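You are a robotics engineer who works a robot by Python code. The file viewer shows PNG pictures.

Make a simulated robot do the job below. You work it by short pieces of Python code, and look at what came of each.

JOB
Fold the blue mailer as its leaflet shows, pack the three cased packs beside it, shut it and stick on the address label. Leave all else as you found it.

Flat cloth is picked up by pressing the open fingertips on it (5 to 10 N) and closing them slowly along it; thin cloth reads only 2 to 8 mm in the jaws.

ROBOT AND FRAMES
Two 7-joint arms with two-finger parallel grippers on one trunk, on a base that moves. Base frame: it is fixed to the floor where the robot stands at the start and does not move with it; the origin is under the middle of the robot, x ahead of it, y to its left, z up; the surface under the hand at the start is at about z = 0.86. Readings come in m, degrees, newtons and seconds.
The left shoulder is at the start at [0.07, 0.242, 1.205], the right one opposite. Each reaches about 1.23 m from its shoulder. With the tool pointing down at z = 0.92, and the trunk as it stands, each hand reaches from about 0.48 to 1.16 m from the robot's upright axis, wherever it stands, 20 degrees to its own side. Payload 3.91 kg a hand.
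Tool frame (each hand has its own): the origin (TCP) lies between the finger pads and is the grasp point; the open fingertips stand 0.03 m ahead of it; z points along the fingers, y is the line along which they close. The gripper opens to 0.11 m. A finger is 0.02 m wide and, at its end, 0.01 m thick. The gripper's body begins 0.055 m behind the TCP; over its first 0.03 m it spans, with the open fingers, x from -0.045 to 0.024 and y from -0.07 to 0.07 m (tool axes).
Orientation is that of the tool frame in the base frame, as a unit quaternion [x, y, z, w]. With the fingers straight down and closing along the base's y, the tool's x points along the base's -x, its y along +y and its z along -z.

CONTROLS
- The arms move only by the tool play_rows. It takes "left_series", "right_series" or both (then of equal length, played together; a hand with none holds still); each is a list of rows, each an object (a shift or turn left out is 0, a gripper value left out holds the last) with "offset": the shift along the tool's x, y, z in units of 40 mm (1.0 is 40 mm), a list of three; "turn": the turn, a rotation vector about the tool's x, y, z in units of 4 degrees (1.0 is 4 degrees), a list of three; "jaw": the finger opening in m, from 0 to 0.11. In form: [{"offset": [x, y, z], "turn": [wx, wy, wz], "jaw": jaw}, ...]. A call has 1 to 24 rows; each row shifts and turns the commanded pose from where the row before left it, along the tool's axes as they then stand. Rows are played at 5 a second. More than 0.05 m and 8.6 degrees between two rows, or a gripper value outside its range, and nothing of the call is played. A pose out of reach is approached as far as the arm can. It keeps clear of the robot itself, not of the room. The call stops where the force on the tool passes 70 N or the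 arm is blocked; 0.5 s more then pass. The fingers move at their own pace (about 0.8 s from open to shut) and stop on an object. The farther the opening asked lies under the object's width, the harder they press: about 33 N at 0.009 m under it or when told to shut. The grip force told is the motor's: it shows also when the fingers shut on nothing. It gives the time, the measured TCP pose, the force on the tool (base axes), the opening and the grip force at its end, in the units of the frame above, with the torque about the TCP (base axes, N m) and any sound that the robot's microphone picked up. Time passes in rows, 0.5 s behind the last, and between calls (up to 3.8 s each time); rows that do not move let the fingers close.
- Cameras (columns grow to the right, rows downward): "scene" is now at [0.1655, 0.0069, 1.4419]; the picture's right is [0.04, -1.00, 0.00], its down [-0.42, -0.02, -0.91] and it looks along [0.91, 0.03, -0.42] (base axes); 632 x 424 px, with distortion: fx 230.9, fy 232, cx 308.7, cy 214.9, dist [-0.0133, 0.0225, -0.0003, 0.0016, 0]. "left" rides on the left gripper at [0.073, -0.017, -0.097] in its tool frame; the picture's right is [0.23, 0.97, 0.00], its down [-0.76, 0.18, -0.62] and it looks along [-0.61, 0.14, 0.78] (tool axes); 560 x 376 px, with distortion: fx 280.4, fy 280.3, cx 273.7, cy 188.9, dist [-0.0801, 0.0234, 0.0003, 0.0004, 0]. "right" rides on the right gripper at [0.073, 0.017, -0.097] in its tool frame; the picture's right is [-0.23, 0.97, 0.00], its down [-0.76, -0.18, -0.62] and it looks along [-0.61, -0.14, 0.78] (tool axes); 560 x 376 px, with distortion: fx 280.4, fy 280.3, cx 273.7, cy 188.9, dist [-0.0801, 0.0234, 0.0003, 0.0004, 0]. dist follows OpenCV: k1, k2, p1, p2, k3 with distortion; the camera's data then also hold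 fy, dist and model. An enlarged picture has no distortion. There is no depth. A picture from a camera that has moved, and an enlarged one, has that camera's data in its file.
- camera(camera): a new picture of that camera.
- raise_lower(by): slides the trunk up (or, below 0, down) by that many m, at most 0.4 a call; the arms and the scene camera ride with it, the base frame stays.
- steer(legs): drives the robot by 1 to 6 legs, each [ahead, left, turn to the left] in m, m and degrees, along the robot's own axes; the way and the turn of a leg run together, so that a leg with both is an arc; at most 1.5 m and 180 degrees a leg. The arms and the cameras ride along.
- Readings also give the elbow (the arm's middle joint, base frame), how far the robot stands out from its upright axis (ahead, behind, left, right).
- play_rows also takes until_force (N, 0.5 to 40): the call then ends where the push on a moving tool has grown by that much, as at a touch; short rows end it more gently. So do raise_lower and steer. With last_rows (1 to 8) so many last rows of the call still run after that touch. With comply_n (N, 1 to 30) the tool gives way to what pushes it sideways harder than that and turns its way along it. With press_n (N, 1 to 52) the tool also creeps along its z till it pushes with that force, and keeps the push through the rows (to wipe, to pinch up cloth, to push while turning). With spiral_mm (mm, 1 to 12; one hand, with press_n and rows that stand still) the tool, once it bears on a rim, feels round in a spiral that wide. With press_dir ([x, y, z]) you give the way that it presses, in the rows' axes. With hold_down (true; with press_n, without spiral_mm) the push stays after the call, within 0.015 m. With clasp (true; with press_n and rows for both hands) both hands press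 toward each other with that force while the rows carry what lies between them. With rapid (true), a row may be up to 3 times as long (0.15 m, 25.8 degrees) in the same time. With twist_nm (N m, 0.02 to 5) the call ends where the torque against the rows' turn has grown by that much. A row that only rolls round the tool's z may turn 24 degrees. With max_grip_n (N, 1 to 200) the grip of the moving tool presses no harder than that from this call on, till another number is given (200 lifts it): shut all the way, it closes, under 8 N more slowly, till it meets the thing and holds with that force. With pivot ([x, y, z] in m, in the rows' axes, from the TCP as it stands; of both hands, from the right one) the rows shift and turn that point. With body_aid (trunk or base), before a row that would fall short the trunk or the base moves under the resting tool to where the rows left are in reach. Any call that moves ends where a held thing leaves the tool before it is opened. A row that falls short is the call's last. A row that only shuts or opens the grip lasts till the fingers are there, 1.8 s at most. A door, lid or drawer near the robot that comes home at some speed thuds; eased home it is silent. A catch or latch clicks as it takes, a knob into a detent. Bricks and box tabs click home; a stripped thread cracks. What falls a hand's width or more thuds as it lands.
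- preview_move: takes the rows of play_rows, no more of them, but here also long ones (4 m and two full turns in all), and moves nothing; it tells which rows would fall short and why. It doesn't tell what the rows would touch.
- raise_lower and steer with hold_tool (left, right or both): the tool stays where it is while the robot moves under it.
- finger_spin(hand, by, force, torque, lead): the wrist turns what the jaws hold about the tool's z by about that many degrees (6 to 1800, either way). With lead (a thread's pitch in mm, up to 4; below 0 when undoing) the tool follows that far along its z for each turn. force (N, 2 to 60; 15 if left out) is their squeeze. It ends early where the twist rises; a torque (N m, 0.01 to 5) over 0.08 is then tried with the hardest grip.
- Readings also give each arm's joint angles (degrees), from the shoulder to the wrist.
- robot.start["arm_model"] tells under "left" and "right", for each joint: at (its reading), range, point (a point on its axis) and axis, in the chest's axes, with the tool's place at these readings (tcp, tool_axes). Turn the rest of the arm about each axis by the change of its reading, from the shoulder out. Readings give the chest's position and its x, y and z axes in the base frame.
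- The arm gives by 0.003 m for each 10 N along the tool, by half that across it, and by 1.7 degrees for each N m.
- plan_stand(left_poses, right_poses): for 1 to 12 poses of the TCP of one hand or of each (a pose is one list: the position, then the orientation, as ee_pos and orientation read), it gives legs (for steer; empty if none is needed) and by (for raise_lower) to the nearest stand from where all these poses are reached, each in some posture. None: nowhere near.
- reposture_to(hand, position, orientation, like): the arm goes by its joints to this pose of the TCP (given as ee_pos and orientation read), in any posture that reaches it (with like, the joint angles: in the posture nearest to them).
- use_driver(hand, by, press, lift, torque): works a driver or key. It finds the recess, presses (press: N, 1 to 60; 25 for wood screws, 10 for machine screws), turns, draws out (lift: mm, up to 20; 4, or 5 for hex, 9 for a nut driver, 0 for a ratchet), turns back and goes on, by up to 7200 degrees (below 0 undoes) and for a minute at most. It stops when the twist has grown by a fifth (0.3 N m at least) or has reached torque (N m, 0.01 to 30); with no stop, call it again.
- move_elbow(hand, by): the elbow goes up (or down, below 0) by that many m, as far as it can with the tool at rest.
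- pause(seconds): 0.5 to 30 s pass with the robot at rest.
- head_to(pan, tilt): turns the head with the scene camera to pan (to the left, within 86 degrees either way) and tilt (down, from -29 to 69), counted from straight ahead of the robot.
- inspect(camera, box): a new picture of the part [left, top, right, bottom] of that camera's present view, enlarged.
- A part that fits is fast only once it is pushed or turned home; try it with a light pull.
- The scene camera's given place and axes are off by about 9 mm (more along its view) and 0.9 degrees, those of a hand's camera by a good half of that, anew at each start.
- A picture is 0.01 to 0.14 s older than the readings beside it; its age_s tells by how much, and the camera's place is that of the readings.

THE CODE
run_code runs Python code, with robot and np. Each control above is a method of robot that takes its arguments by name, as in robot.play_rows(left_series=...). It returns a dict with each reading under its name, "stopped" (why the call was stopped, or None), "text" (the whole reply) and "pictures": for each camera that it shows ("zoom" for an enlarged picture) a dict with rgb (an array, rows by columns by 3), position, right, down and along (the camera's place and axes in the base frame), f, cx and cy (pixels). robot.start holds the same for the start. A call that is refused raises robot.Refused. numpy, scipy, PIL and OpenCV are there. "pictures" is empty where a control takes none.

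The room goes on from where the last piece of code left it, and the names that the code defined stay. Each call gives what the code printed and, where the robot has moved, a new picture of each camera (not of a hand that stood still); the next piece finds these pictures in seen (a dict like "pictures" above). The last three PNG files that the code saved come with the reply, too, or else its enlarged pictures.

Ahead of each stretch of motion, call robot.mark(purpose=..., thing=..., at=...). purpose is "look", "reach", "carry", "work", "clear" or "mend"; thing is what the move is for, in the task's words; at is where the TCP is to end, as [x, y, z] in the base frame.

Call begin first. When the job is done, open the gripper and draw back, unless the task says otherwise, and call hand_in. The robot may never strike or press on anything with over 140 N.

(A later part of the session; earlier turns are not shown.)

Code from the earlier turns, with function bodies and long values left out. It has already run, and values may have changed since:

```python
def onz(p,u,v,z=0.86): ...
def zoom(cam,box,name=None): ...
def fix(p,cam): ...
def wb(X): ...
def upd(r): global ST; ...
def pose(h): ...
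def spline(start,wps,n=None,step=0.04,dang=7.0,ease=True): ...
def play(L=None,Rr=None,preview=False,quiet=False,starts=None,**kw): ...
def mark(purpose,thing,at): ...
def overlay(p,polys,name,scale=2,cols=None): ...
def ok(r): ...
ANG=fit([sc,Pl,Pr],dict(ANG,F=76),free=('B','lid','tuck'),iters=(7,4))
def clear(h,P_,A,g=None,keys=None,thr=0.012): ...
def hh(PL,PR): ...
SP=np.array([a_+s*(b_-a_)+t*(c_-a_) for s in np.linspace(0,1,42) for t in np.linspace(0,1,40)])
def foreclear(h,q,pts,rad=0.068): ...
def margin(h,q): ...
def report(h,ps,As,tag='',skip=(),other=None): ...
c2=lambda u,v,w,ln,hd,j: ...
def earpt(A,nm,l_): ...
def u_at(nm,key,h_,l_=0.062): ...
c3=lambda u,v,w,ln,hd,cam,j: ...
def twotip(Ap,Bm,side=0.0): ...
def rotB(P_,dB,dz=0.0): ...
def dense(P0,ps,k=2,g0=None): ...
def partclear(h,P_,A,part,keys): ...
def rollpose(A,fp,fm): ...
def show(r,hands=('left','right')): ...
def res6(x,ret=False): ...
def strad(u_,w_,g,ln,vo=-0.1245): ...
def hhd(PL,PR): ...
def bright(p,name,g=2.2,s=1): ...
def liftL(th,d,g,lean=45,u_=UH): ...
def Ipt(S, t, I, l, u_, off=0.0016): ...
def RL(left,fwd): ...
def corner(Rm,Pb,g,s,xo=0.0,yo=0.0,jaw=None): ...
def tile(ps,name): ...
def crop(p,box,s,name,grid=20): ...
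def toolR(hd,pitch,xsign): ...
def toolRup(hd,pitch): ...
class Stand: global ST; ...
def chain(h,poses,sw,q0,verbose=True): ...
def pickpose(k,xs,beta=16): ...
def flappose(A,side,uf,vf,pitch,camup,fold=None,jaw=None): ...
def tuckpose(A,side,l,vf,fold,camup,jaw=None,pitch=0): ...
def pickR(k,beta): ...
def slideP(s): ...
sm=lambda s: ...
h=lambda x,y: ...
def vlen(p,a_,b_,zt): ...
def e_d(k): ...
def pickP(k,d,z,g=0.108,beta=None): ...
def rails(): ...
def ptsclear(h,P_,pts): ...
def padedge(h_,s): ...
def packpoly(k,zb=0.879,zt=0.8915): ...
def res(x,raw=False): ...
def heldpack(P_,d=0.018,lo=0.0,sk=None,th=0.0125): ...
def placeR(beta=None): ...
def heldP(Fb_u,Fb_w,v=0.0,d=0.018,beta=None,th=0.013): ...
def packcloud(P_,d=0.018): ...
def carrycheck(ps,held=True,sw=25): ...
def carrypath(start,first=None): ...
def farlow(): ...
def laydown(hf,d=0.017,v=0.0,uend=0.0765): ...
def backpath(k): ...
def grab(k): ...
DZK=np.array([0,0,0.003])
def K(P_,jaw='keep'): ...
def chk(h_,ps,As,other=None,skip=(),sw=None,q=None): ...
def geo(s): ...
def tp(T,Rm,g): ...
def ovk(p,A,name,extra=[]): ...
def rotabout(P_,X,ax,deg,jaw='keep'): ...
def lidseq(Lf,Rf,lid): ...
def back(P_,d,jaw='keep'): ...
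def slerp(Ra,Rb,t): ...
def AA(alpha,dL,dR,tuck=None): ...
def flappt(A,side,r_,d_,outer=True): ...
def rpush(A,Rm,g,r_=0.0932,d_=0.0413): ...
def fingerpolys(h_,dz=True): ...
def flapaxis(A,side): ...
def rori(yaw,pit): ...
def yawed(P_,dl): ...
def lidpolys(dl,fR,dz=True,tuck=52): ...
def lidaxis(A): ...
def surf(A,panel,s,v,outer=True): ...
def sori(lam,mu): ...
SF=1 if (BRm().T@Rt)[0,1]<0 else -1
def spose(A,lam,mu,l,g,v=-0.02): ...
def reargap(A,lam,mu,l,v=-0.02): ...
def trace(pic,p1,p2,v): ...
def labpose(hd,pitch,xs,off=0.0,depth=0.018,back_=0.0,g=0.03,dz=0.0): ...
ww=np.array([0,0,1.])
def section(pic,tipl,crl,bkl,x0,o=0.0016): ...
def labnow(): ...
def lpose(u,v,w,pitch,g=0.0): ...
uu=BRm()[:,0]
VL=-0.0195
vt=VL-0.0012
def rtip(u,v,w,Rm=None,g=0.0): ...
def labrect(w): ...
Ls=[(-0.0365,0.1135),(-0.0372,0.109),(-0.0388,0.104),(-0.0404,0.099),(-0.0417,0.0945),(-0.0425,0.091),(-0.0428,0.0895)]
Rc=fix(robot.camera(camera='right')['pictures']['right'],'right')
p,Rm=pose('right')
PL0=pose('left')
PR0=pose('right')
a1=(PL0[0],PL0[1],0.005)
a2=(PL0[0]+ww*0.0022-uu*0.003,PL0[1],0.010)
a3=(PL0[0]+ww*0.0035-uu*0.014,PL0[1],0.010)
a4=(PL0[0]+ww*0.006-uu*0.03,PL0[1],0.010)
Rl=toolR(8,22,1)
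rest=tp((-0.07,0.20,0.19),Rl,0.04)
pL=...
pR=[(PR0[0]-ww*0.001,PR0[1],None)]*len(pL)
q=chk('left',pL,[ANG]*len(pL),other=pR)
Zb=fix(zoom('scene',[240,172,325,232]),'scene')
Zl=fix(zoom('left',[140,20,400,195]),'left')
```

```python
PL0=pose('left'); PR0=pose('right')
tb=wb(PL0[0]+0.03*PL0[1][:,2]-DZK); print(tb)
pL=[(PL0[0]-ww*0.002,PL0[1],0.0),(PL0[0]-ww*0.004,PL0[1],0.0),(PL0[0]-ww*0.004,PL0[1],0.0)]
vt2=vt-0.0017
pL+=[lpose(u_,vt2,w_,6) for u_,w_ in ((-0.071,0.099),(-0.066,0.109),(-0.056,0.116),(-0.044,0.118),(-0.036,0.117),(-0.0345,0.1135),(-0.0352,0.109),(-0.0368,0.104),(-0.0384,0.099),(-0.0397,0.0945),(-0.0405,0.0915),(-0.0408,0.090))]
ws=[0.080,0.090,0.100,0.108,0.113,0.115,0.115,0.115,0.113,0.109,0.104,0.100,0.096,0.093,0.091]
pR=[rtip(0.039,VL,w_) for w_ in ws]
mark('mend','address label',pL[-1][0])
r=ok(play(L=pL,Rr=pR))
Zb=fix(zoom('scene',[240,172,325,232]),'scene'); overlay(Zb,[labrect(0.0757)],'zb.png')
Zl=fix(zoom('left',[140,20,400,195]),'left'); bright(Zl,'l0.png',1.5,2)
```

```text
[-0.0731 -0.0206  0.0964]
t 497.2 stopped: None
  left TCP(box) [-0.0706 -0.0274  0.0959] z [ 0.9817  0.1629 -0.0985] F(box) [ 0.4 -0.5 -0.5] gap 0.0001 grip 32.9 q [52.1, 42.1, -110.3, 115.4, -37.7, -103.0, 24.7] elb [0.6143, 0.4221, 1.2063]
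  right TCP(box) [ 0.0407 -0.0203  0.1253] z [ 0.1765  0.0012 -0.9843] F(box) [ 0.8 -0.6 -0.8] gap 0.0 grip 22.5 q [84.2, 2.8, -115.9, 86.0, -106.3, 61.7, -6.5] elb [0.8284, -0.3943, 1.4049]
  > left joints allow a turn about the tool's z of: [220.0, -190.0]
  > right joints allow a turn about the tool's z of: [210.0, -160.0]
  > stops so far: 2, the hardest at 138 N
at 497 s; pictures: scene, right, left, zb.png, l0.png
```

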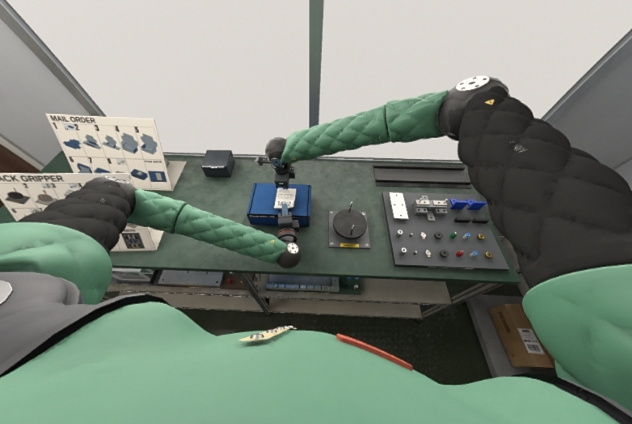

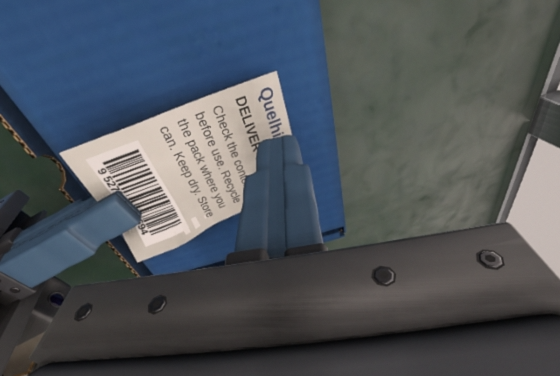

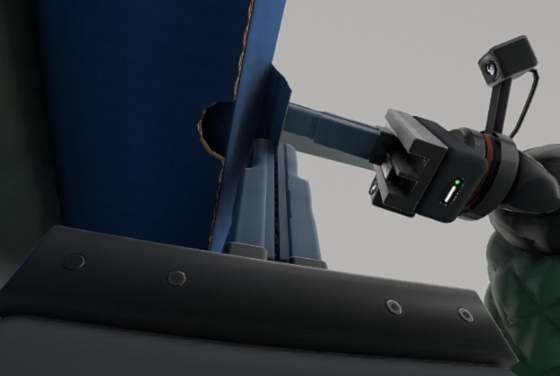

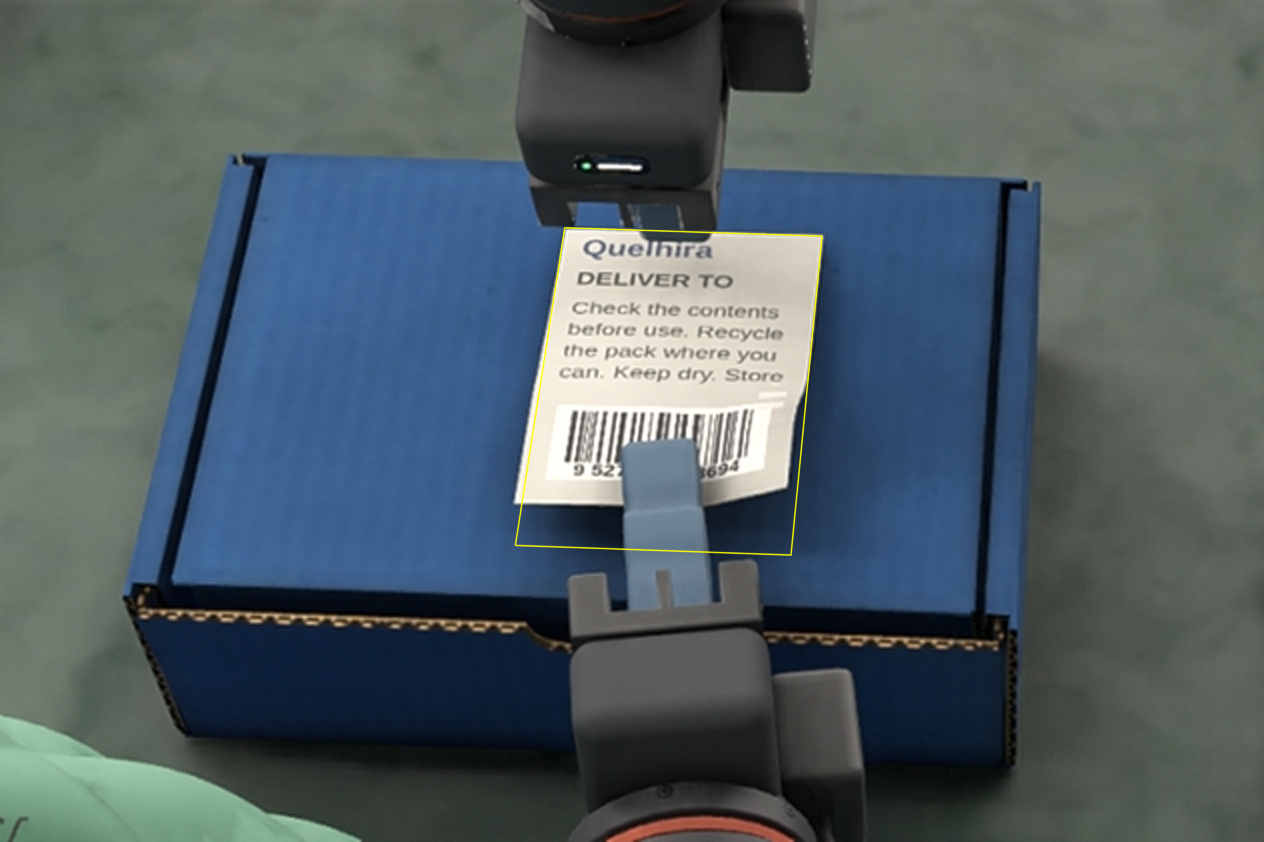

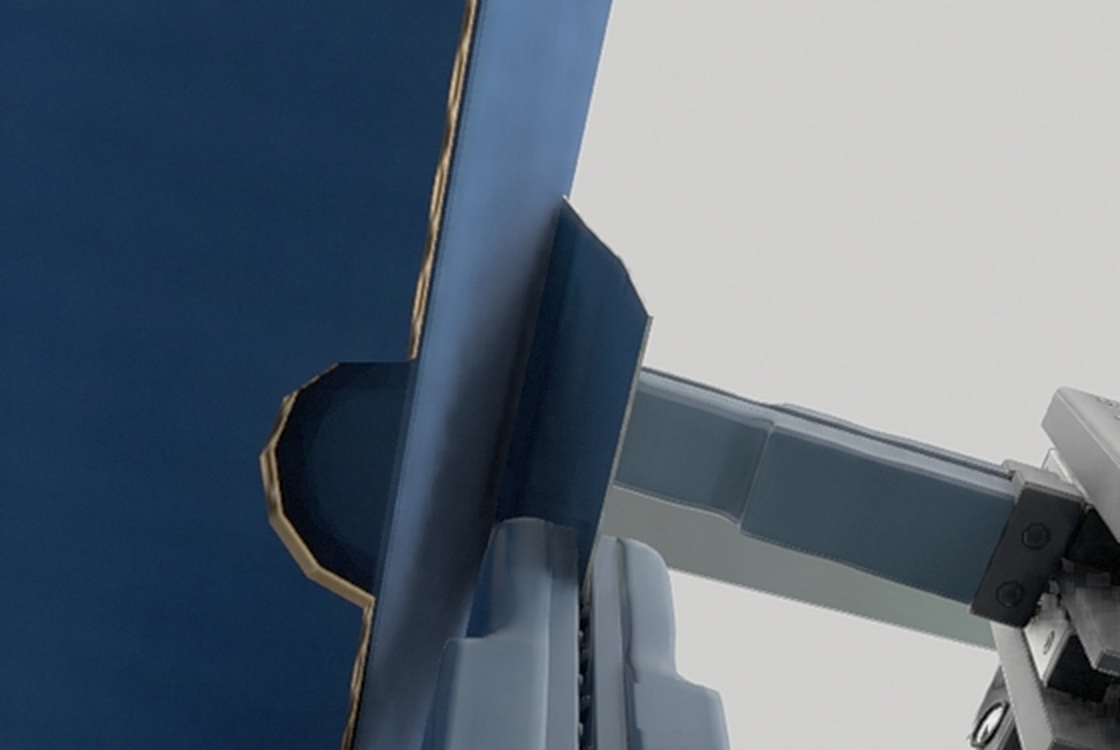

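```python
pR=[rtip(0.039,VL,w_) for w_ in (0.085,0.080,0.077,0.0752)]
mark('work','address label',pR[-1][0])
r=ok(play(Rr=pR,until_force=5,quiet=None))
r=ok(upd(robot.play_rows(right_series=[{'offset':[0,0,0]}]*4,press_n=9,hold_down=True))); show(r)
p,Rm=pose('right'); print(wb(p+Rm@np.array([0,SF*0.0065,0.03])-DZK))
Zb=fix(zoom('scene',[240,172,325,232]),'scene'); overlay(Zb,[labrect(0.0757)],'zb.png')
Zl=fix(zoom('left',[140,20,400,195]),'left'); bright(Zl,'l0.png',1.5,2)
```

```text
t 498.6 stopped: None
  right TCP(box) [ 0.0417 -0.0186  0.1086] z [ 0.1764 -0.0017 -0.9843] F(box) [0.4 0.5 0.1] gap 0.0 grip 22.4 q [83.1, 2.4, -116.4, 84.9, -107.0, 61.0, -6.6] elb [0.8257, -0.3899, 1.3929]
  > right joints allow a turn about the tool's z of: [210.0, -160.0]
  > stops so far: 2, the hardest at 138 N
t 499.5 stopped: None
  left TCP(box) [-0.0702 -0.0273  0.0959] z [ 0.9819  0.1619 -0.098 ] F(box) [ 2.1  0.6 -0.6] gap 0.0001 grip 32.5 q [52.1, 42.1, -110.2, 115.3, -37.6, -102.8, 24.8] elb [0.6143, 0.4221, 1.2063]
  right TCP(box) [ 0.0406 -0.0174  0.107 ] z [ 0.1752  0.0027 -0.9845] F(box) [-1.2 -0.6  9.3] gap 0.0 grip 22.7 q [82.8, 2.3, -116.4, 84.4, -107.0, 60.9, -6.9] elb [0.8275, -0.3916, 1.3919]
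  > right joints allow a turn about the tool's z of: [210.0, -160.0]
  > stops so far: 2, the hardest at 138 N
[ 0.0394 -0.0173  0.0733]
at 500 s; pictures: scene, right, zb.png, l0.png
```

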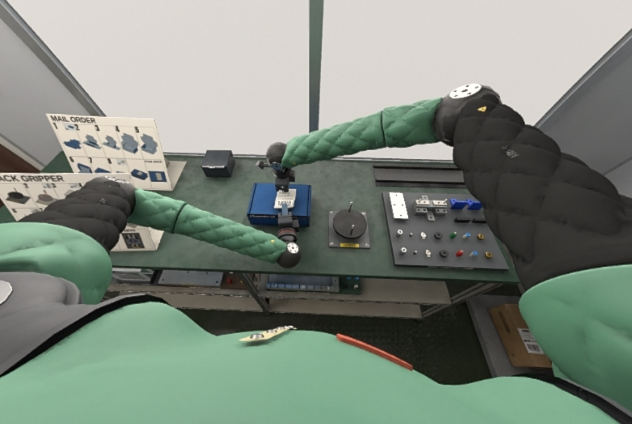

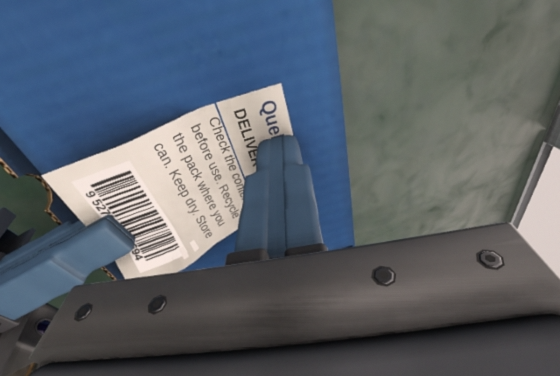

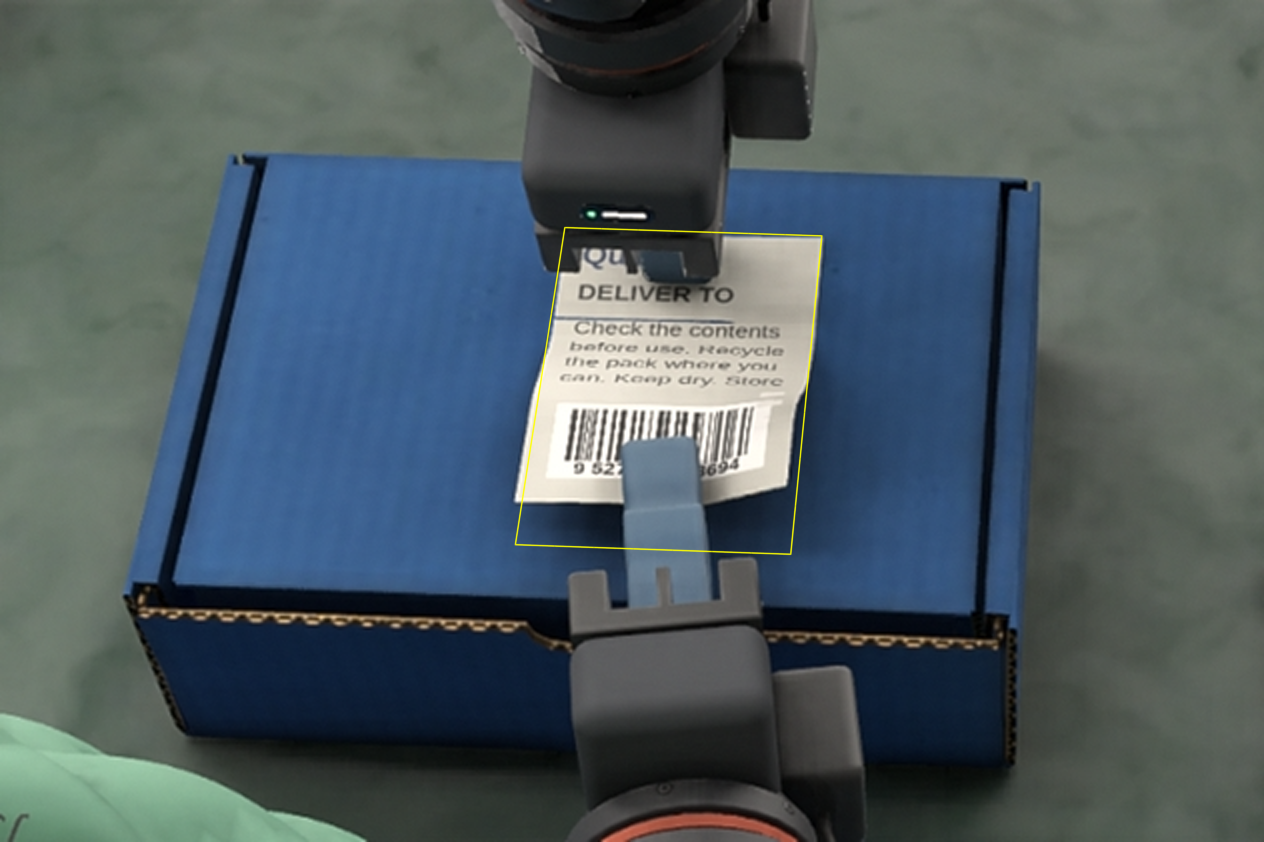

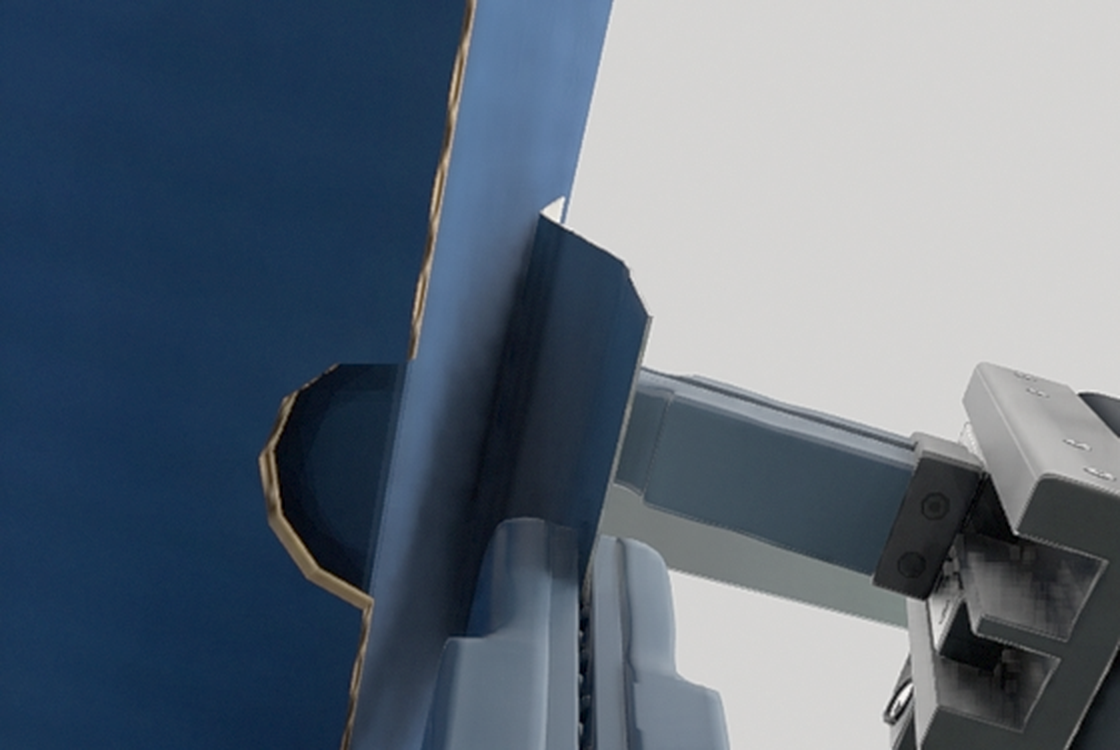

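```python
PL0=pose('left')
pL=[(PL0[0],PL0[1],0.007),(PL0[0]+ww*0.001-uu*0.002,PL0[1],0.007),(PL0[0]+ww*0.0015-uu*0.008,PL0[1],0.007),(PL0[0]+ww*0.002-uu*0.015,PL0[1],0.007),(PL0[0]+ww*0.003-uu*0.024,PL0[1],0.007)]
mark('clear','address label',pL[-1][0])
r=play(L=pL,until_force=6)
Zb=fix(zoom('scene',[240,172,325,232]),'scene'); overlay(Zb,[labrect(0.0757)],'zb.png')
Zl=fix(zoom('left',[140,20,400,195]),'left'); bright(Zl,'l0.png',1.5,2)
```

```text
t 502.1 stopped: None
  left TCP(box) [-0.0944 -0.028   0.098 ] z [ 0.9811  0.1651 -0.1008] F(box) [-1.4  1.   0.8] gap 0.0061 grip 0.0 q [51.4, 42.3, -111.1, 117.3, -38.8, -105.0, 24.3] elb [0.6157, 0.4196, 1.2016]
  right TCP(box) [ 0.0408 -0.0177  0.1052] z [ 0.175  -0.0001 -0.9846] F(box) [-1.9 -1.2  9. ] gap 0.0 grip 22.8 q [82.7, 2.2, -116.4, 84.3, -107.0, 60.9, -7.0] elb [0.8275, -0.3916, 1.3919]
  > left joints allow a turn about the tool's z of: [220.0, -190.0]
  > stops so far: 2, the hardest at 138 N
at 502 s; pictures: scene, left, zb.png, l0.png
```

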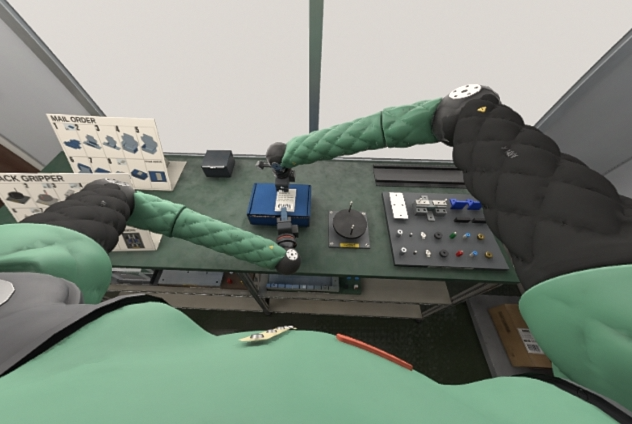

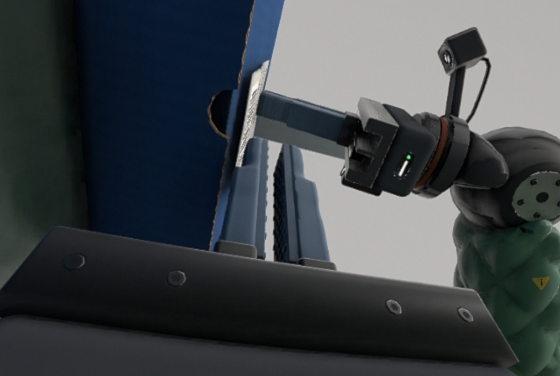

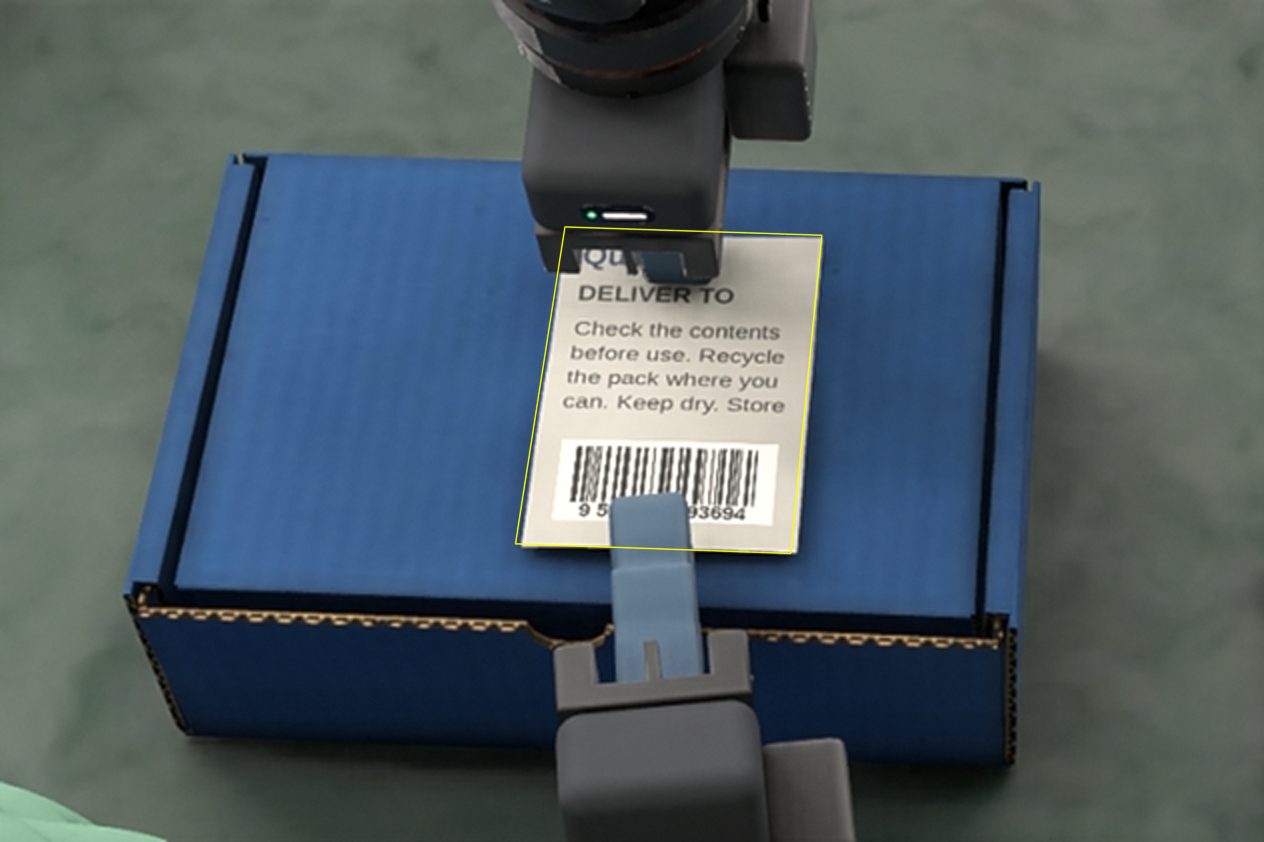

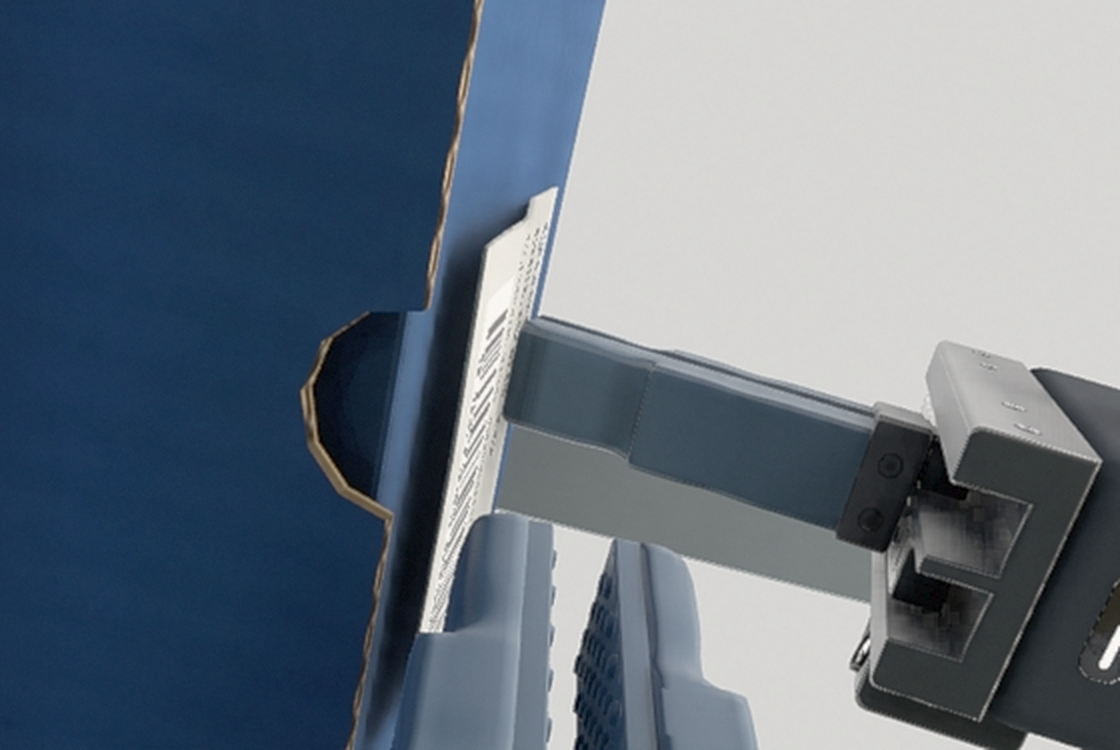

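```python
PL0=pose('left')
rest=tp((-0.07,0.20,0.19),Rl,0.05)
pL=spline(PL0,[tp((-0.082,-0.012,0.108),slerp(PL0[1],Rl,0.1),0.007),tp((-0.092,0.03,0.132),slerp(PL0[1],Rl,0.3),0.007),tp((-0.088,0.11,0.165),slerp(PL0[1],Rl,0.68),0.05),rest],step=0.035)
print([ (clear('left',(p_[0]-DZK,p_[1],p_[2]),ANG,thr=0.006),hh(p_,pose('right')+(0,))) for p_ in pL])
mark('clear','address label',rest[0])
r=ok(play(L=pL))
PR0=pose('right')
pR=[(PR0[0]-uu*s-ww*s*0.03,PR0[1],None) for s in (0.005,0.013,0.022,0.031,0.038)]
mark('work','address label',pR[-1][0])
r=ok(play(Rr=pR,press_n=7,hold_down=True,quiet=None))
p,Rm=pose('right'); print(wb(p+Rm@np.array([0,SF*0.0065,0.03])-DZK))
Zb=fix(zoom('scene',[240,172,325,232]),'scene'); overlay(Zb,[labrect(0.0757)],'zb.png')
```

```text
[({}, 59), ({}, 63), ({}, 58), ({}, 72), ({}, 92), ({}, 96), ({}, 107), ({}, 120), ({}, 128)]
t 504.3 stopped: None
  left TCP(box) [-0.097   0.1988  0.2038] z [ 0.9285  0.0033 -0.3712] F(box) [ 0.  -0.7  0.1] gap 0.0499 grip 0.1 q [63.8, 79.3, -112.9, 134.3, -28.7, -67.1, 22.9] elb [0.4055, 0.6078, 1.4035]
  right TCP(box) [ 0.0408 -0.0177  0.1052] z [ 0.175  -0.0001 -0.9846] F(box) [-1.9 -1.7  9.2] gap 0.0 grip 23.1 q [82.8, 2.4, -116.4, 84.3, -106.9, 60.9, -7.2] elb [0.828, -0.3908, 1.3883]
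  > left joints allow a turn about the tool's z of: [200.0, -150.0]
  > stops so far: 2, the hardest at 138 N
t 505.7 stopped: None
  right TCP(box) [ 0.0067 -0.0181  0.1046] z [ 0.1835  0.0019 -0.983 ] F(box) [ 5.9 -0.4 13. ] gap 0.0 grip 22.4 q [83.0, 3.4, -117.0, 89.5, -109.9, 61.5, -2.1] elb [0.8276, -0.4023, 1.3911]
  > right joints allow a turn about the tool's z of: [210.0, -170.0]
  > stops so far: 2, the hardest at 138 N
[ 0.0058 -0.018   0.0709]
at 506 s; pictures: scene, right, left, zb.png
```

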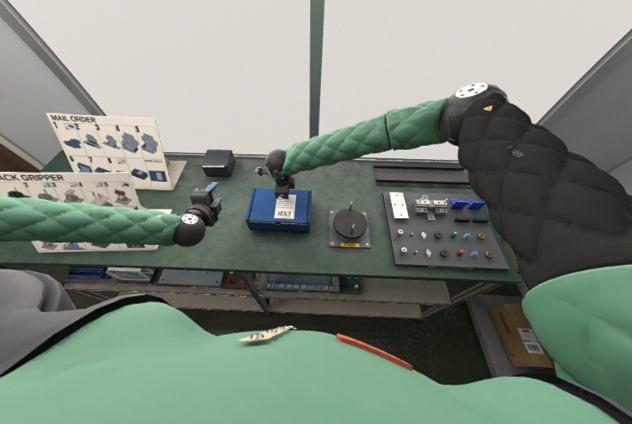

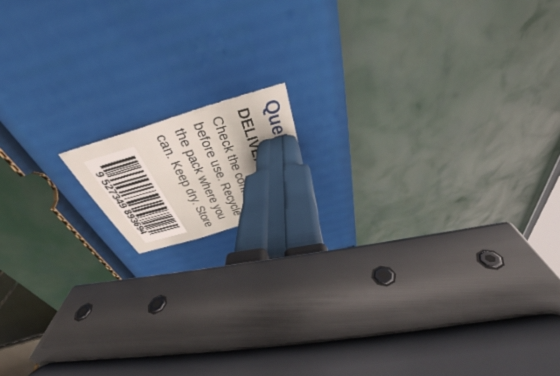

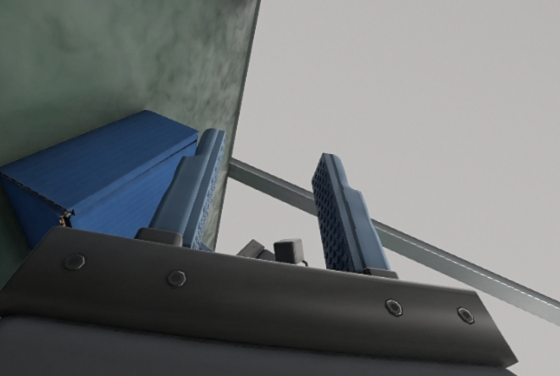

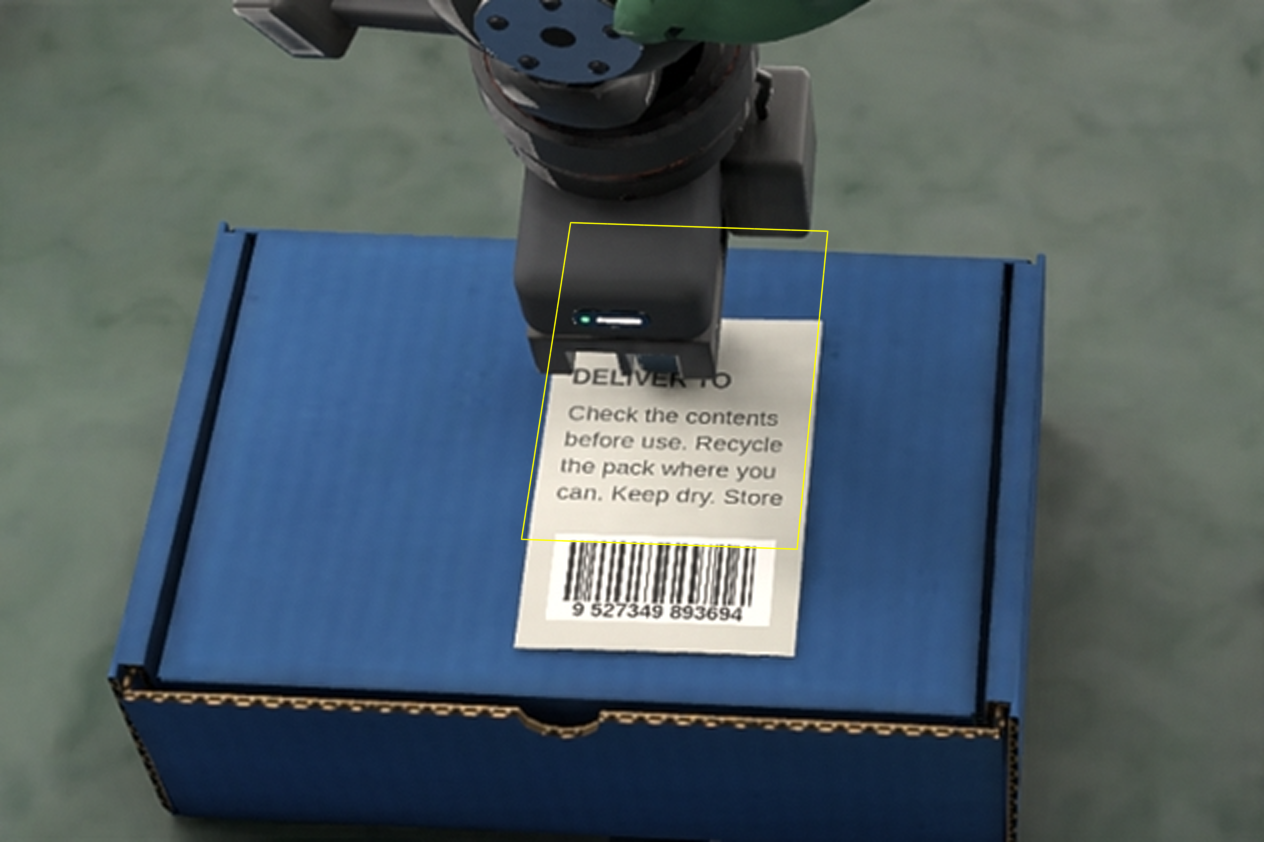

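```python
PR0=pose('right'); RW=sori(4,0)
X0=wb(PR0[0]+PR0[1]@np.array([0,SF*0.0065,0.03])-DZK)
pR=[(PR0[0]+ww*0.004+uu*0.001,PR0[1],None),(PR0[0]+ww*0.012,PR0[1],None)]
pR+=spline(pR[-1][:2],[rtip(X0[0]-0.038,VL,0.082)],n=3)
mark('work','address label',pR[-1][0])
r=ok(play(Rr=pR,quiet=None))
Zb=fix(zoom('scene',[240,178,325,238]),'scene'); bright(Zb,'zb.png',1.15,2)
Rc=fix(robot.camera(camera='right')['pictures']['right'],'right'); bright(Rc,'r0.png',1.1,2)
Zl=fix(zoom('left',[0,90,240,251]),'left'); bright(Zl,'l0.png',1.8,2)
```

```text
t 507.2 stopped: None
  right TCP(box) [-0.0313 -0.0199  0.1113] z [ 0.062  -0.004  -0.9981] F(box) [ 1.2 -0.6  0.4] gap 0.0 grip 22.9 q [82.7, 4.3, -115.6, 92.0, -103.6, 64.2, -4.2] elb [0.827, -0.4075, 1.3896]
  > right joints allow a turn about the tool's z of: [210.0, -160.0]
  > stops so far: 2, the hardest at 138 N
at 507 s; pictures: scene, right, zb.png, r0.png, l0.png
```

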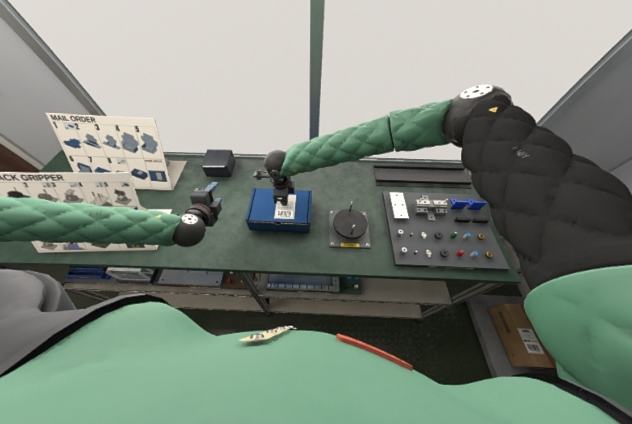

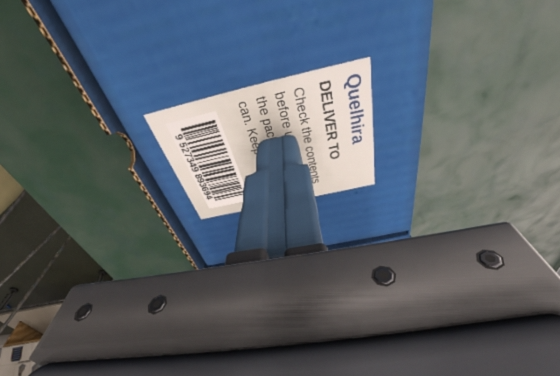

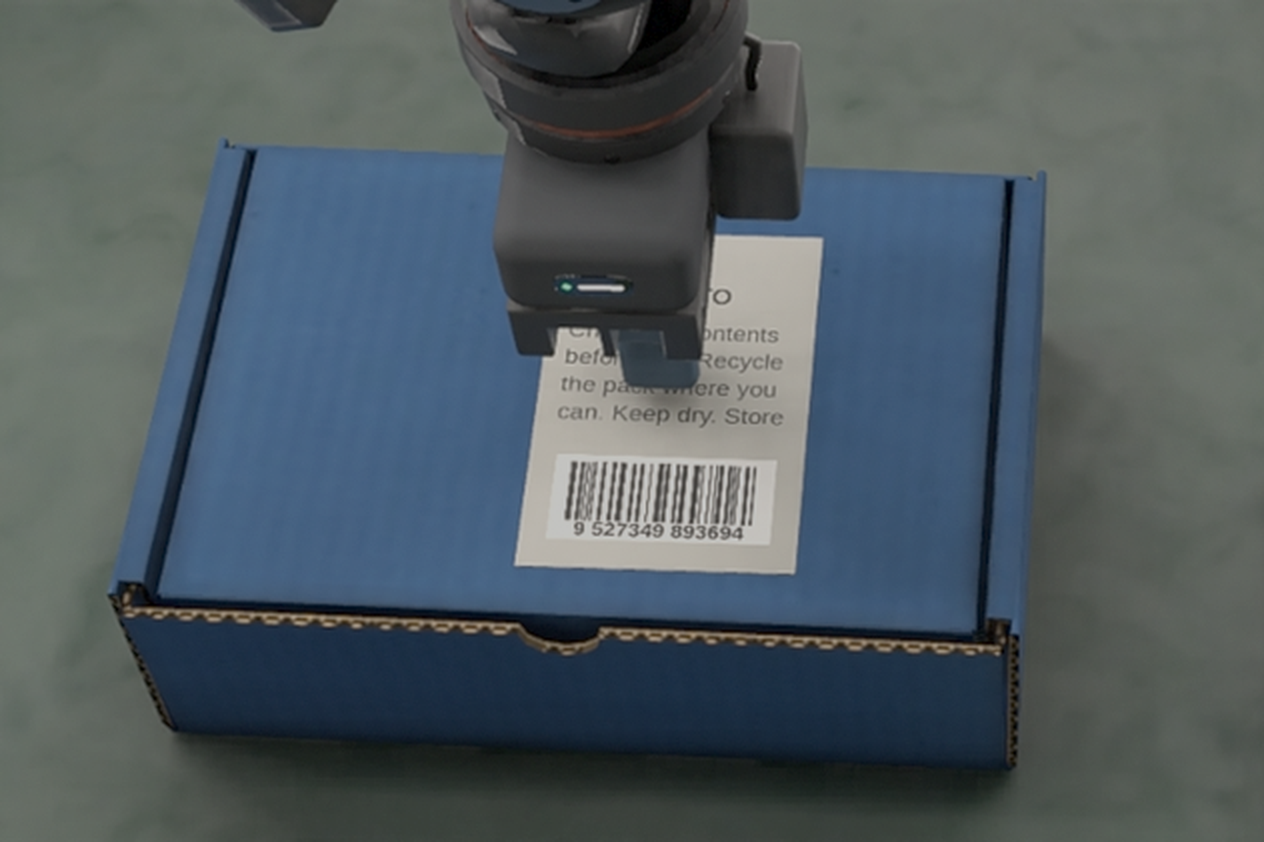

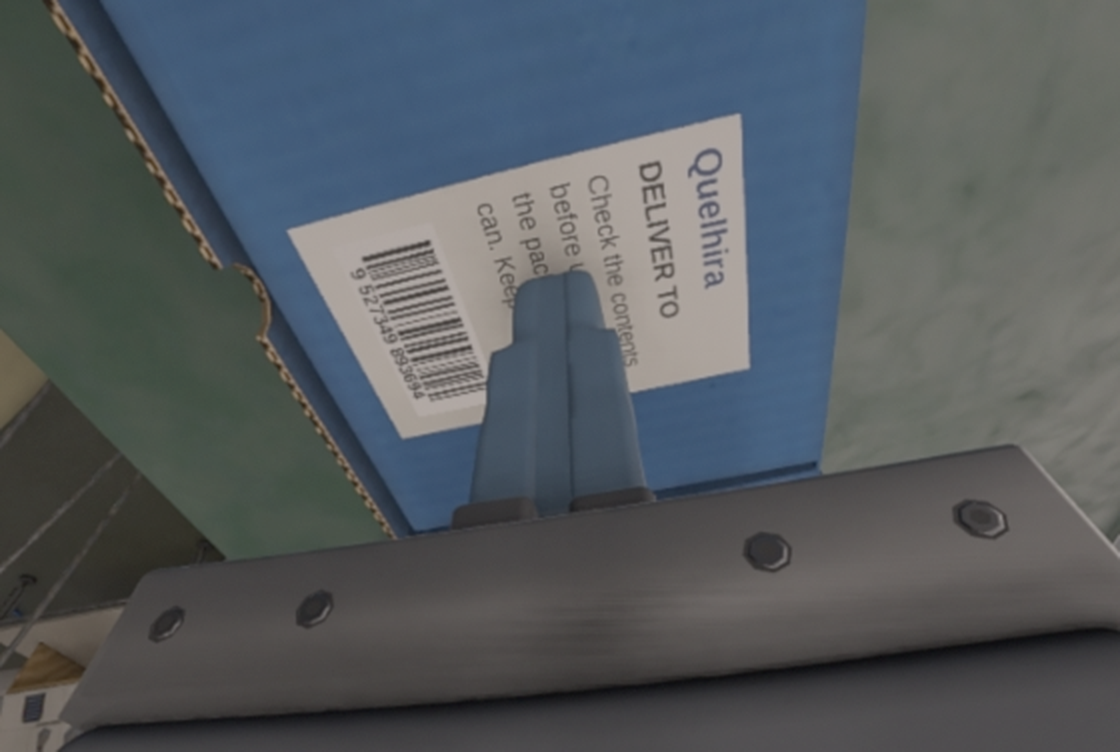

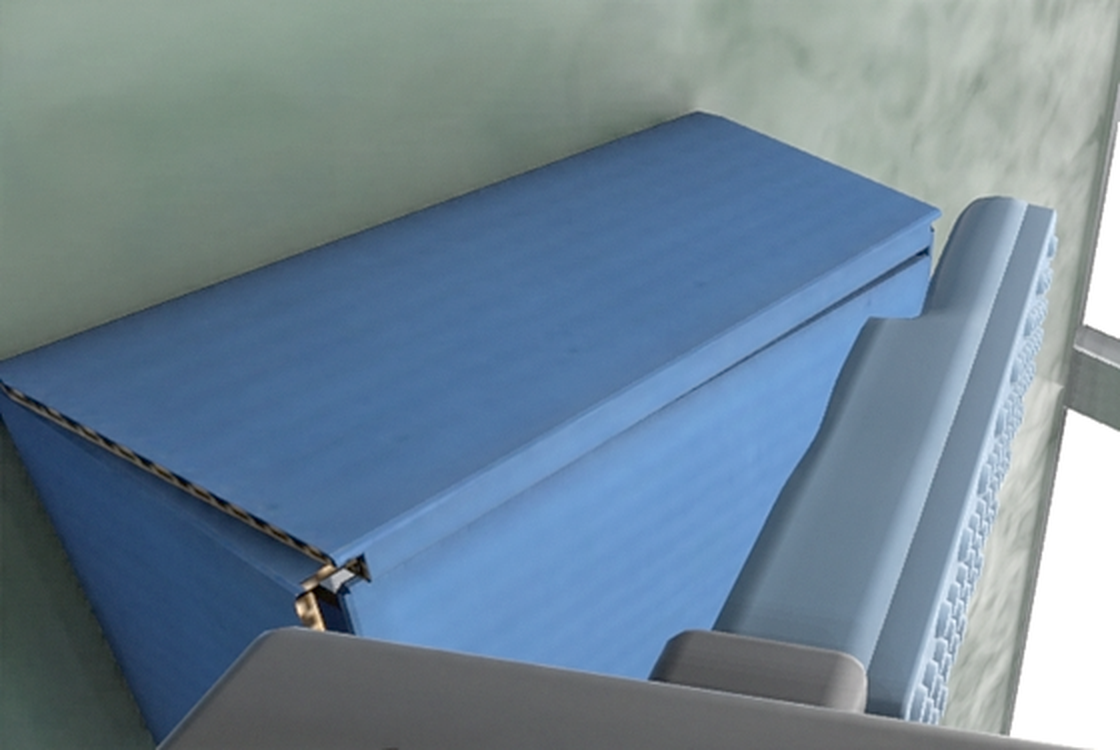

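```python
Pts={k:onz(Zb,*h(*px),0.86+w_) for k,px,w_ in (('BR',(823,238),0.0745),('FR',(795,574),0.071),('FL',(515,566),0.071))}
Cl=(Pts['BR']+Pts['FL'])/2; print({k:np.round(wb(v),4).tolist() for k,v in Pts.items()},wb(Cl))
for nm,px,w_ in (('box BL',(221,142),0.076),('box BR',(1046,173),0.076),('box FR',(1019,634),0.076),('box FL',(109,596),0.076)): print(nm,np.round(wb(onz(Zb,*h(*px),0.86+w_)),4))
UC,VC=wb(Cl)[:2]
pR=[rtip(UC-0.002,VC,w_) for w_ in (0.076,0.073,0.071,0.069,0.067,0.065)]
mark('work','address label',pR[2][0])
r=ok(play(Rr=pR,until_force=8,quiet=None))
p,Rm=pose('right'); Xc=wb(p+Rm@np.array([0,SF*0.0065,0.03])-DZK); print(Xc)
```

```text
{'BR': [0.0238, -0.0585, 0.0745], 'FR': [-0.0899, -0.0592, 0.071], 'FL': [-0.0907, 0.0166, 0.071]} [-0.0334 -0.021   0.0727]
box BL [0.051 0.121 0.076]
box BR [ 0.0498 -0.122   0.076 ]
box FR [-0.1095 -0.1205  0.076 ]
box FL [-0.1082  0.1225  0.076 ]
t 508.9 stopped: stopped in row 6 (right hand): the force on the tool changed by as much as was asked; the commanded pose now lies on the row's line, as far along as the tool got
  right TCP(box) [-0.0305 -0.0212  0.1034] z [ 0.0681  0.0012 -0.9977] F(box) [-1.4  1.1  2.3] gap 0.0 grip 22.9 q [82.1, 4.5, -115.8, 91.8, -104.4, 63.5, -4.2] elb [0.8291, -0.4093, 1.3846]
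  > right joints allow a turn about the tool's z of: [210.0, -160.0]
  > stops so far: 2, the hardest at 138 N
  > stopped in row 6 (right hand): the force on the tool changed by as much as was asked; the commanded pose now lies on the row's line, as far along as the tool got
  EXTRA {'stopped in row 6 (right hand)': "the force on the tool changed by as much as was asked; the commanded pose now lies on the row's line, as far along as the tool got"}
[-0.035  -0.0212  0.07  ]
at 509 s; pictures: scene, right
```

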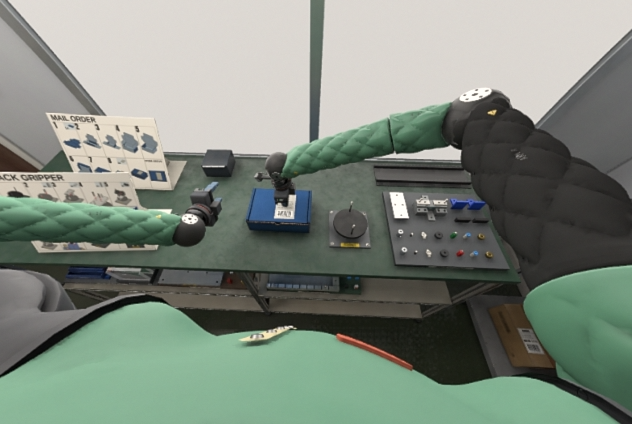

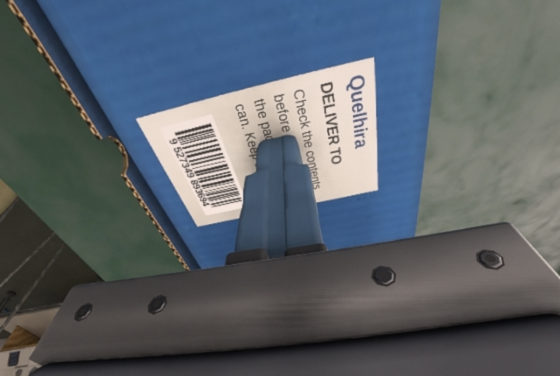

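```python
def ws_(u_): return 0.0705+0.035*(u_-UC)
def dabs(cells,prev,press=0.0033):
    out=[]
    for cu,cv in cells:
        u_,v_=UC+cu-0.002,VC+cv
        if prev is not None:
            out.append(rtip((prev[0]+u_)/2,(prev[1]+v_)/2,ws_(u_)+0.008))
            out.append(rtip(u_,v_,ws_(u_)+0.006)); out.append(rtip(u_,v_,ws_(u_)+0.0012))
        out+= [rtip(u_,v_,ws_(u_)-press)]*2+[rtip(u_,v_,ws_(u_)+0.004)]
        prev=(u_,v_)
    return [(a,b,None) for a,b,_ in out],prev
pR,prev=dabs([(0,0),(-0.038,0),(-0.038,0.025),(0,0.025)],None)
pR=pR[:-1]   # end in the press, to read its force
print(len(pR))
mark('work','address label',pR[-1][0])
r=ok(play(Rr=pR,quiet=None)); CMD=pR[-1]
p,Rm=pose('right'); print(wb(p+Rm@np.array([0,SF*0.0065,0.03])-DZK))
Zb=fix(zoom('scene',[240,178,325,238]),'scene'); bright(Zb,'zb.png',1.15,2)
```

```text
20
t 513.0 stopped: None
  right TCP(box) [-0.0309  0.0037  0.1036] z [ 0.0694 -0.0005 -0.9976] F(box) [ 0.2 -2.6  8.4] gap 0.0 grip 22.5 q [81.3, 2.1, -115.2, 89.5, -104.3, 64.2, -3.5] elb [0.826, -0.3873, 1.3772]
  > right joints allow a turn about the tool's z of: [210.0, -170.0]
  > stops so far: 2, the hardest at 138 N
[-0.0353  0.0037  0.0702]
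at 513 s; pictures: scene, right, zb.png
```

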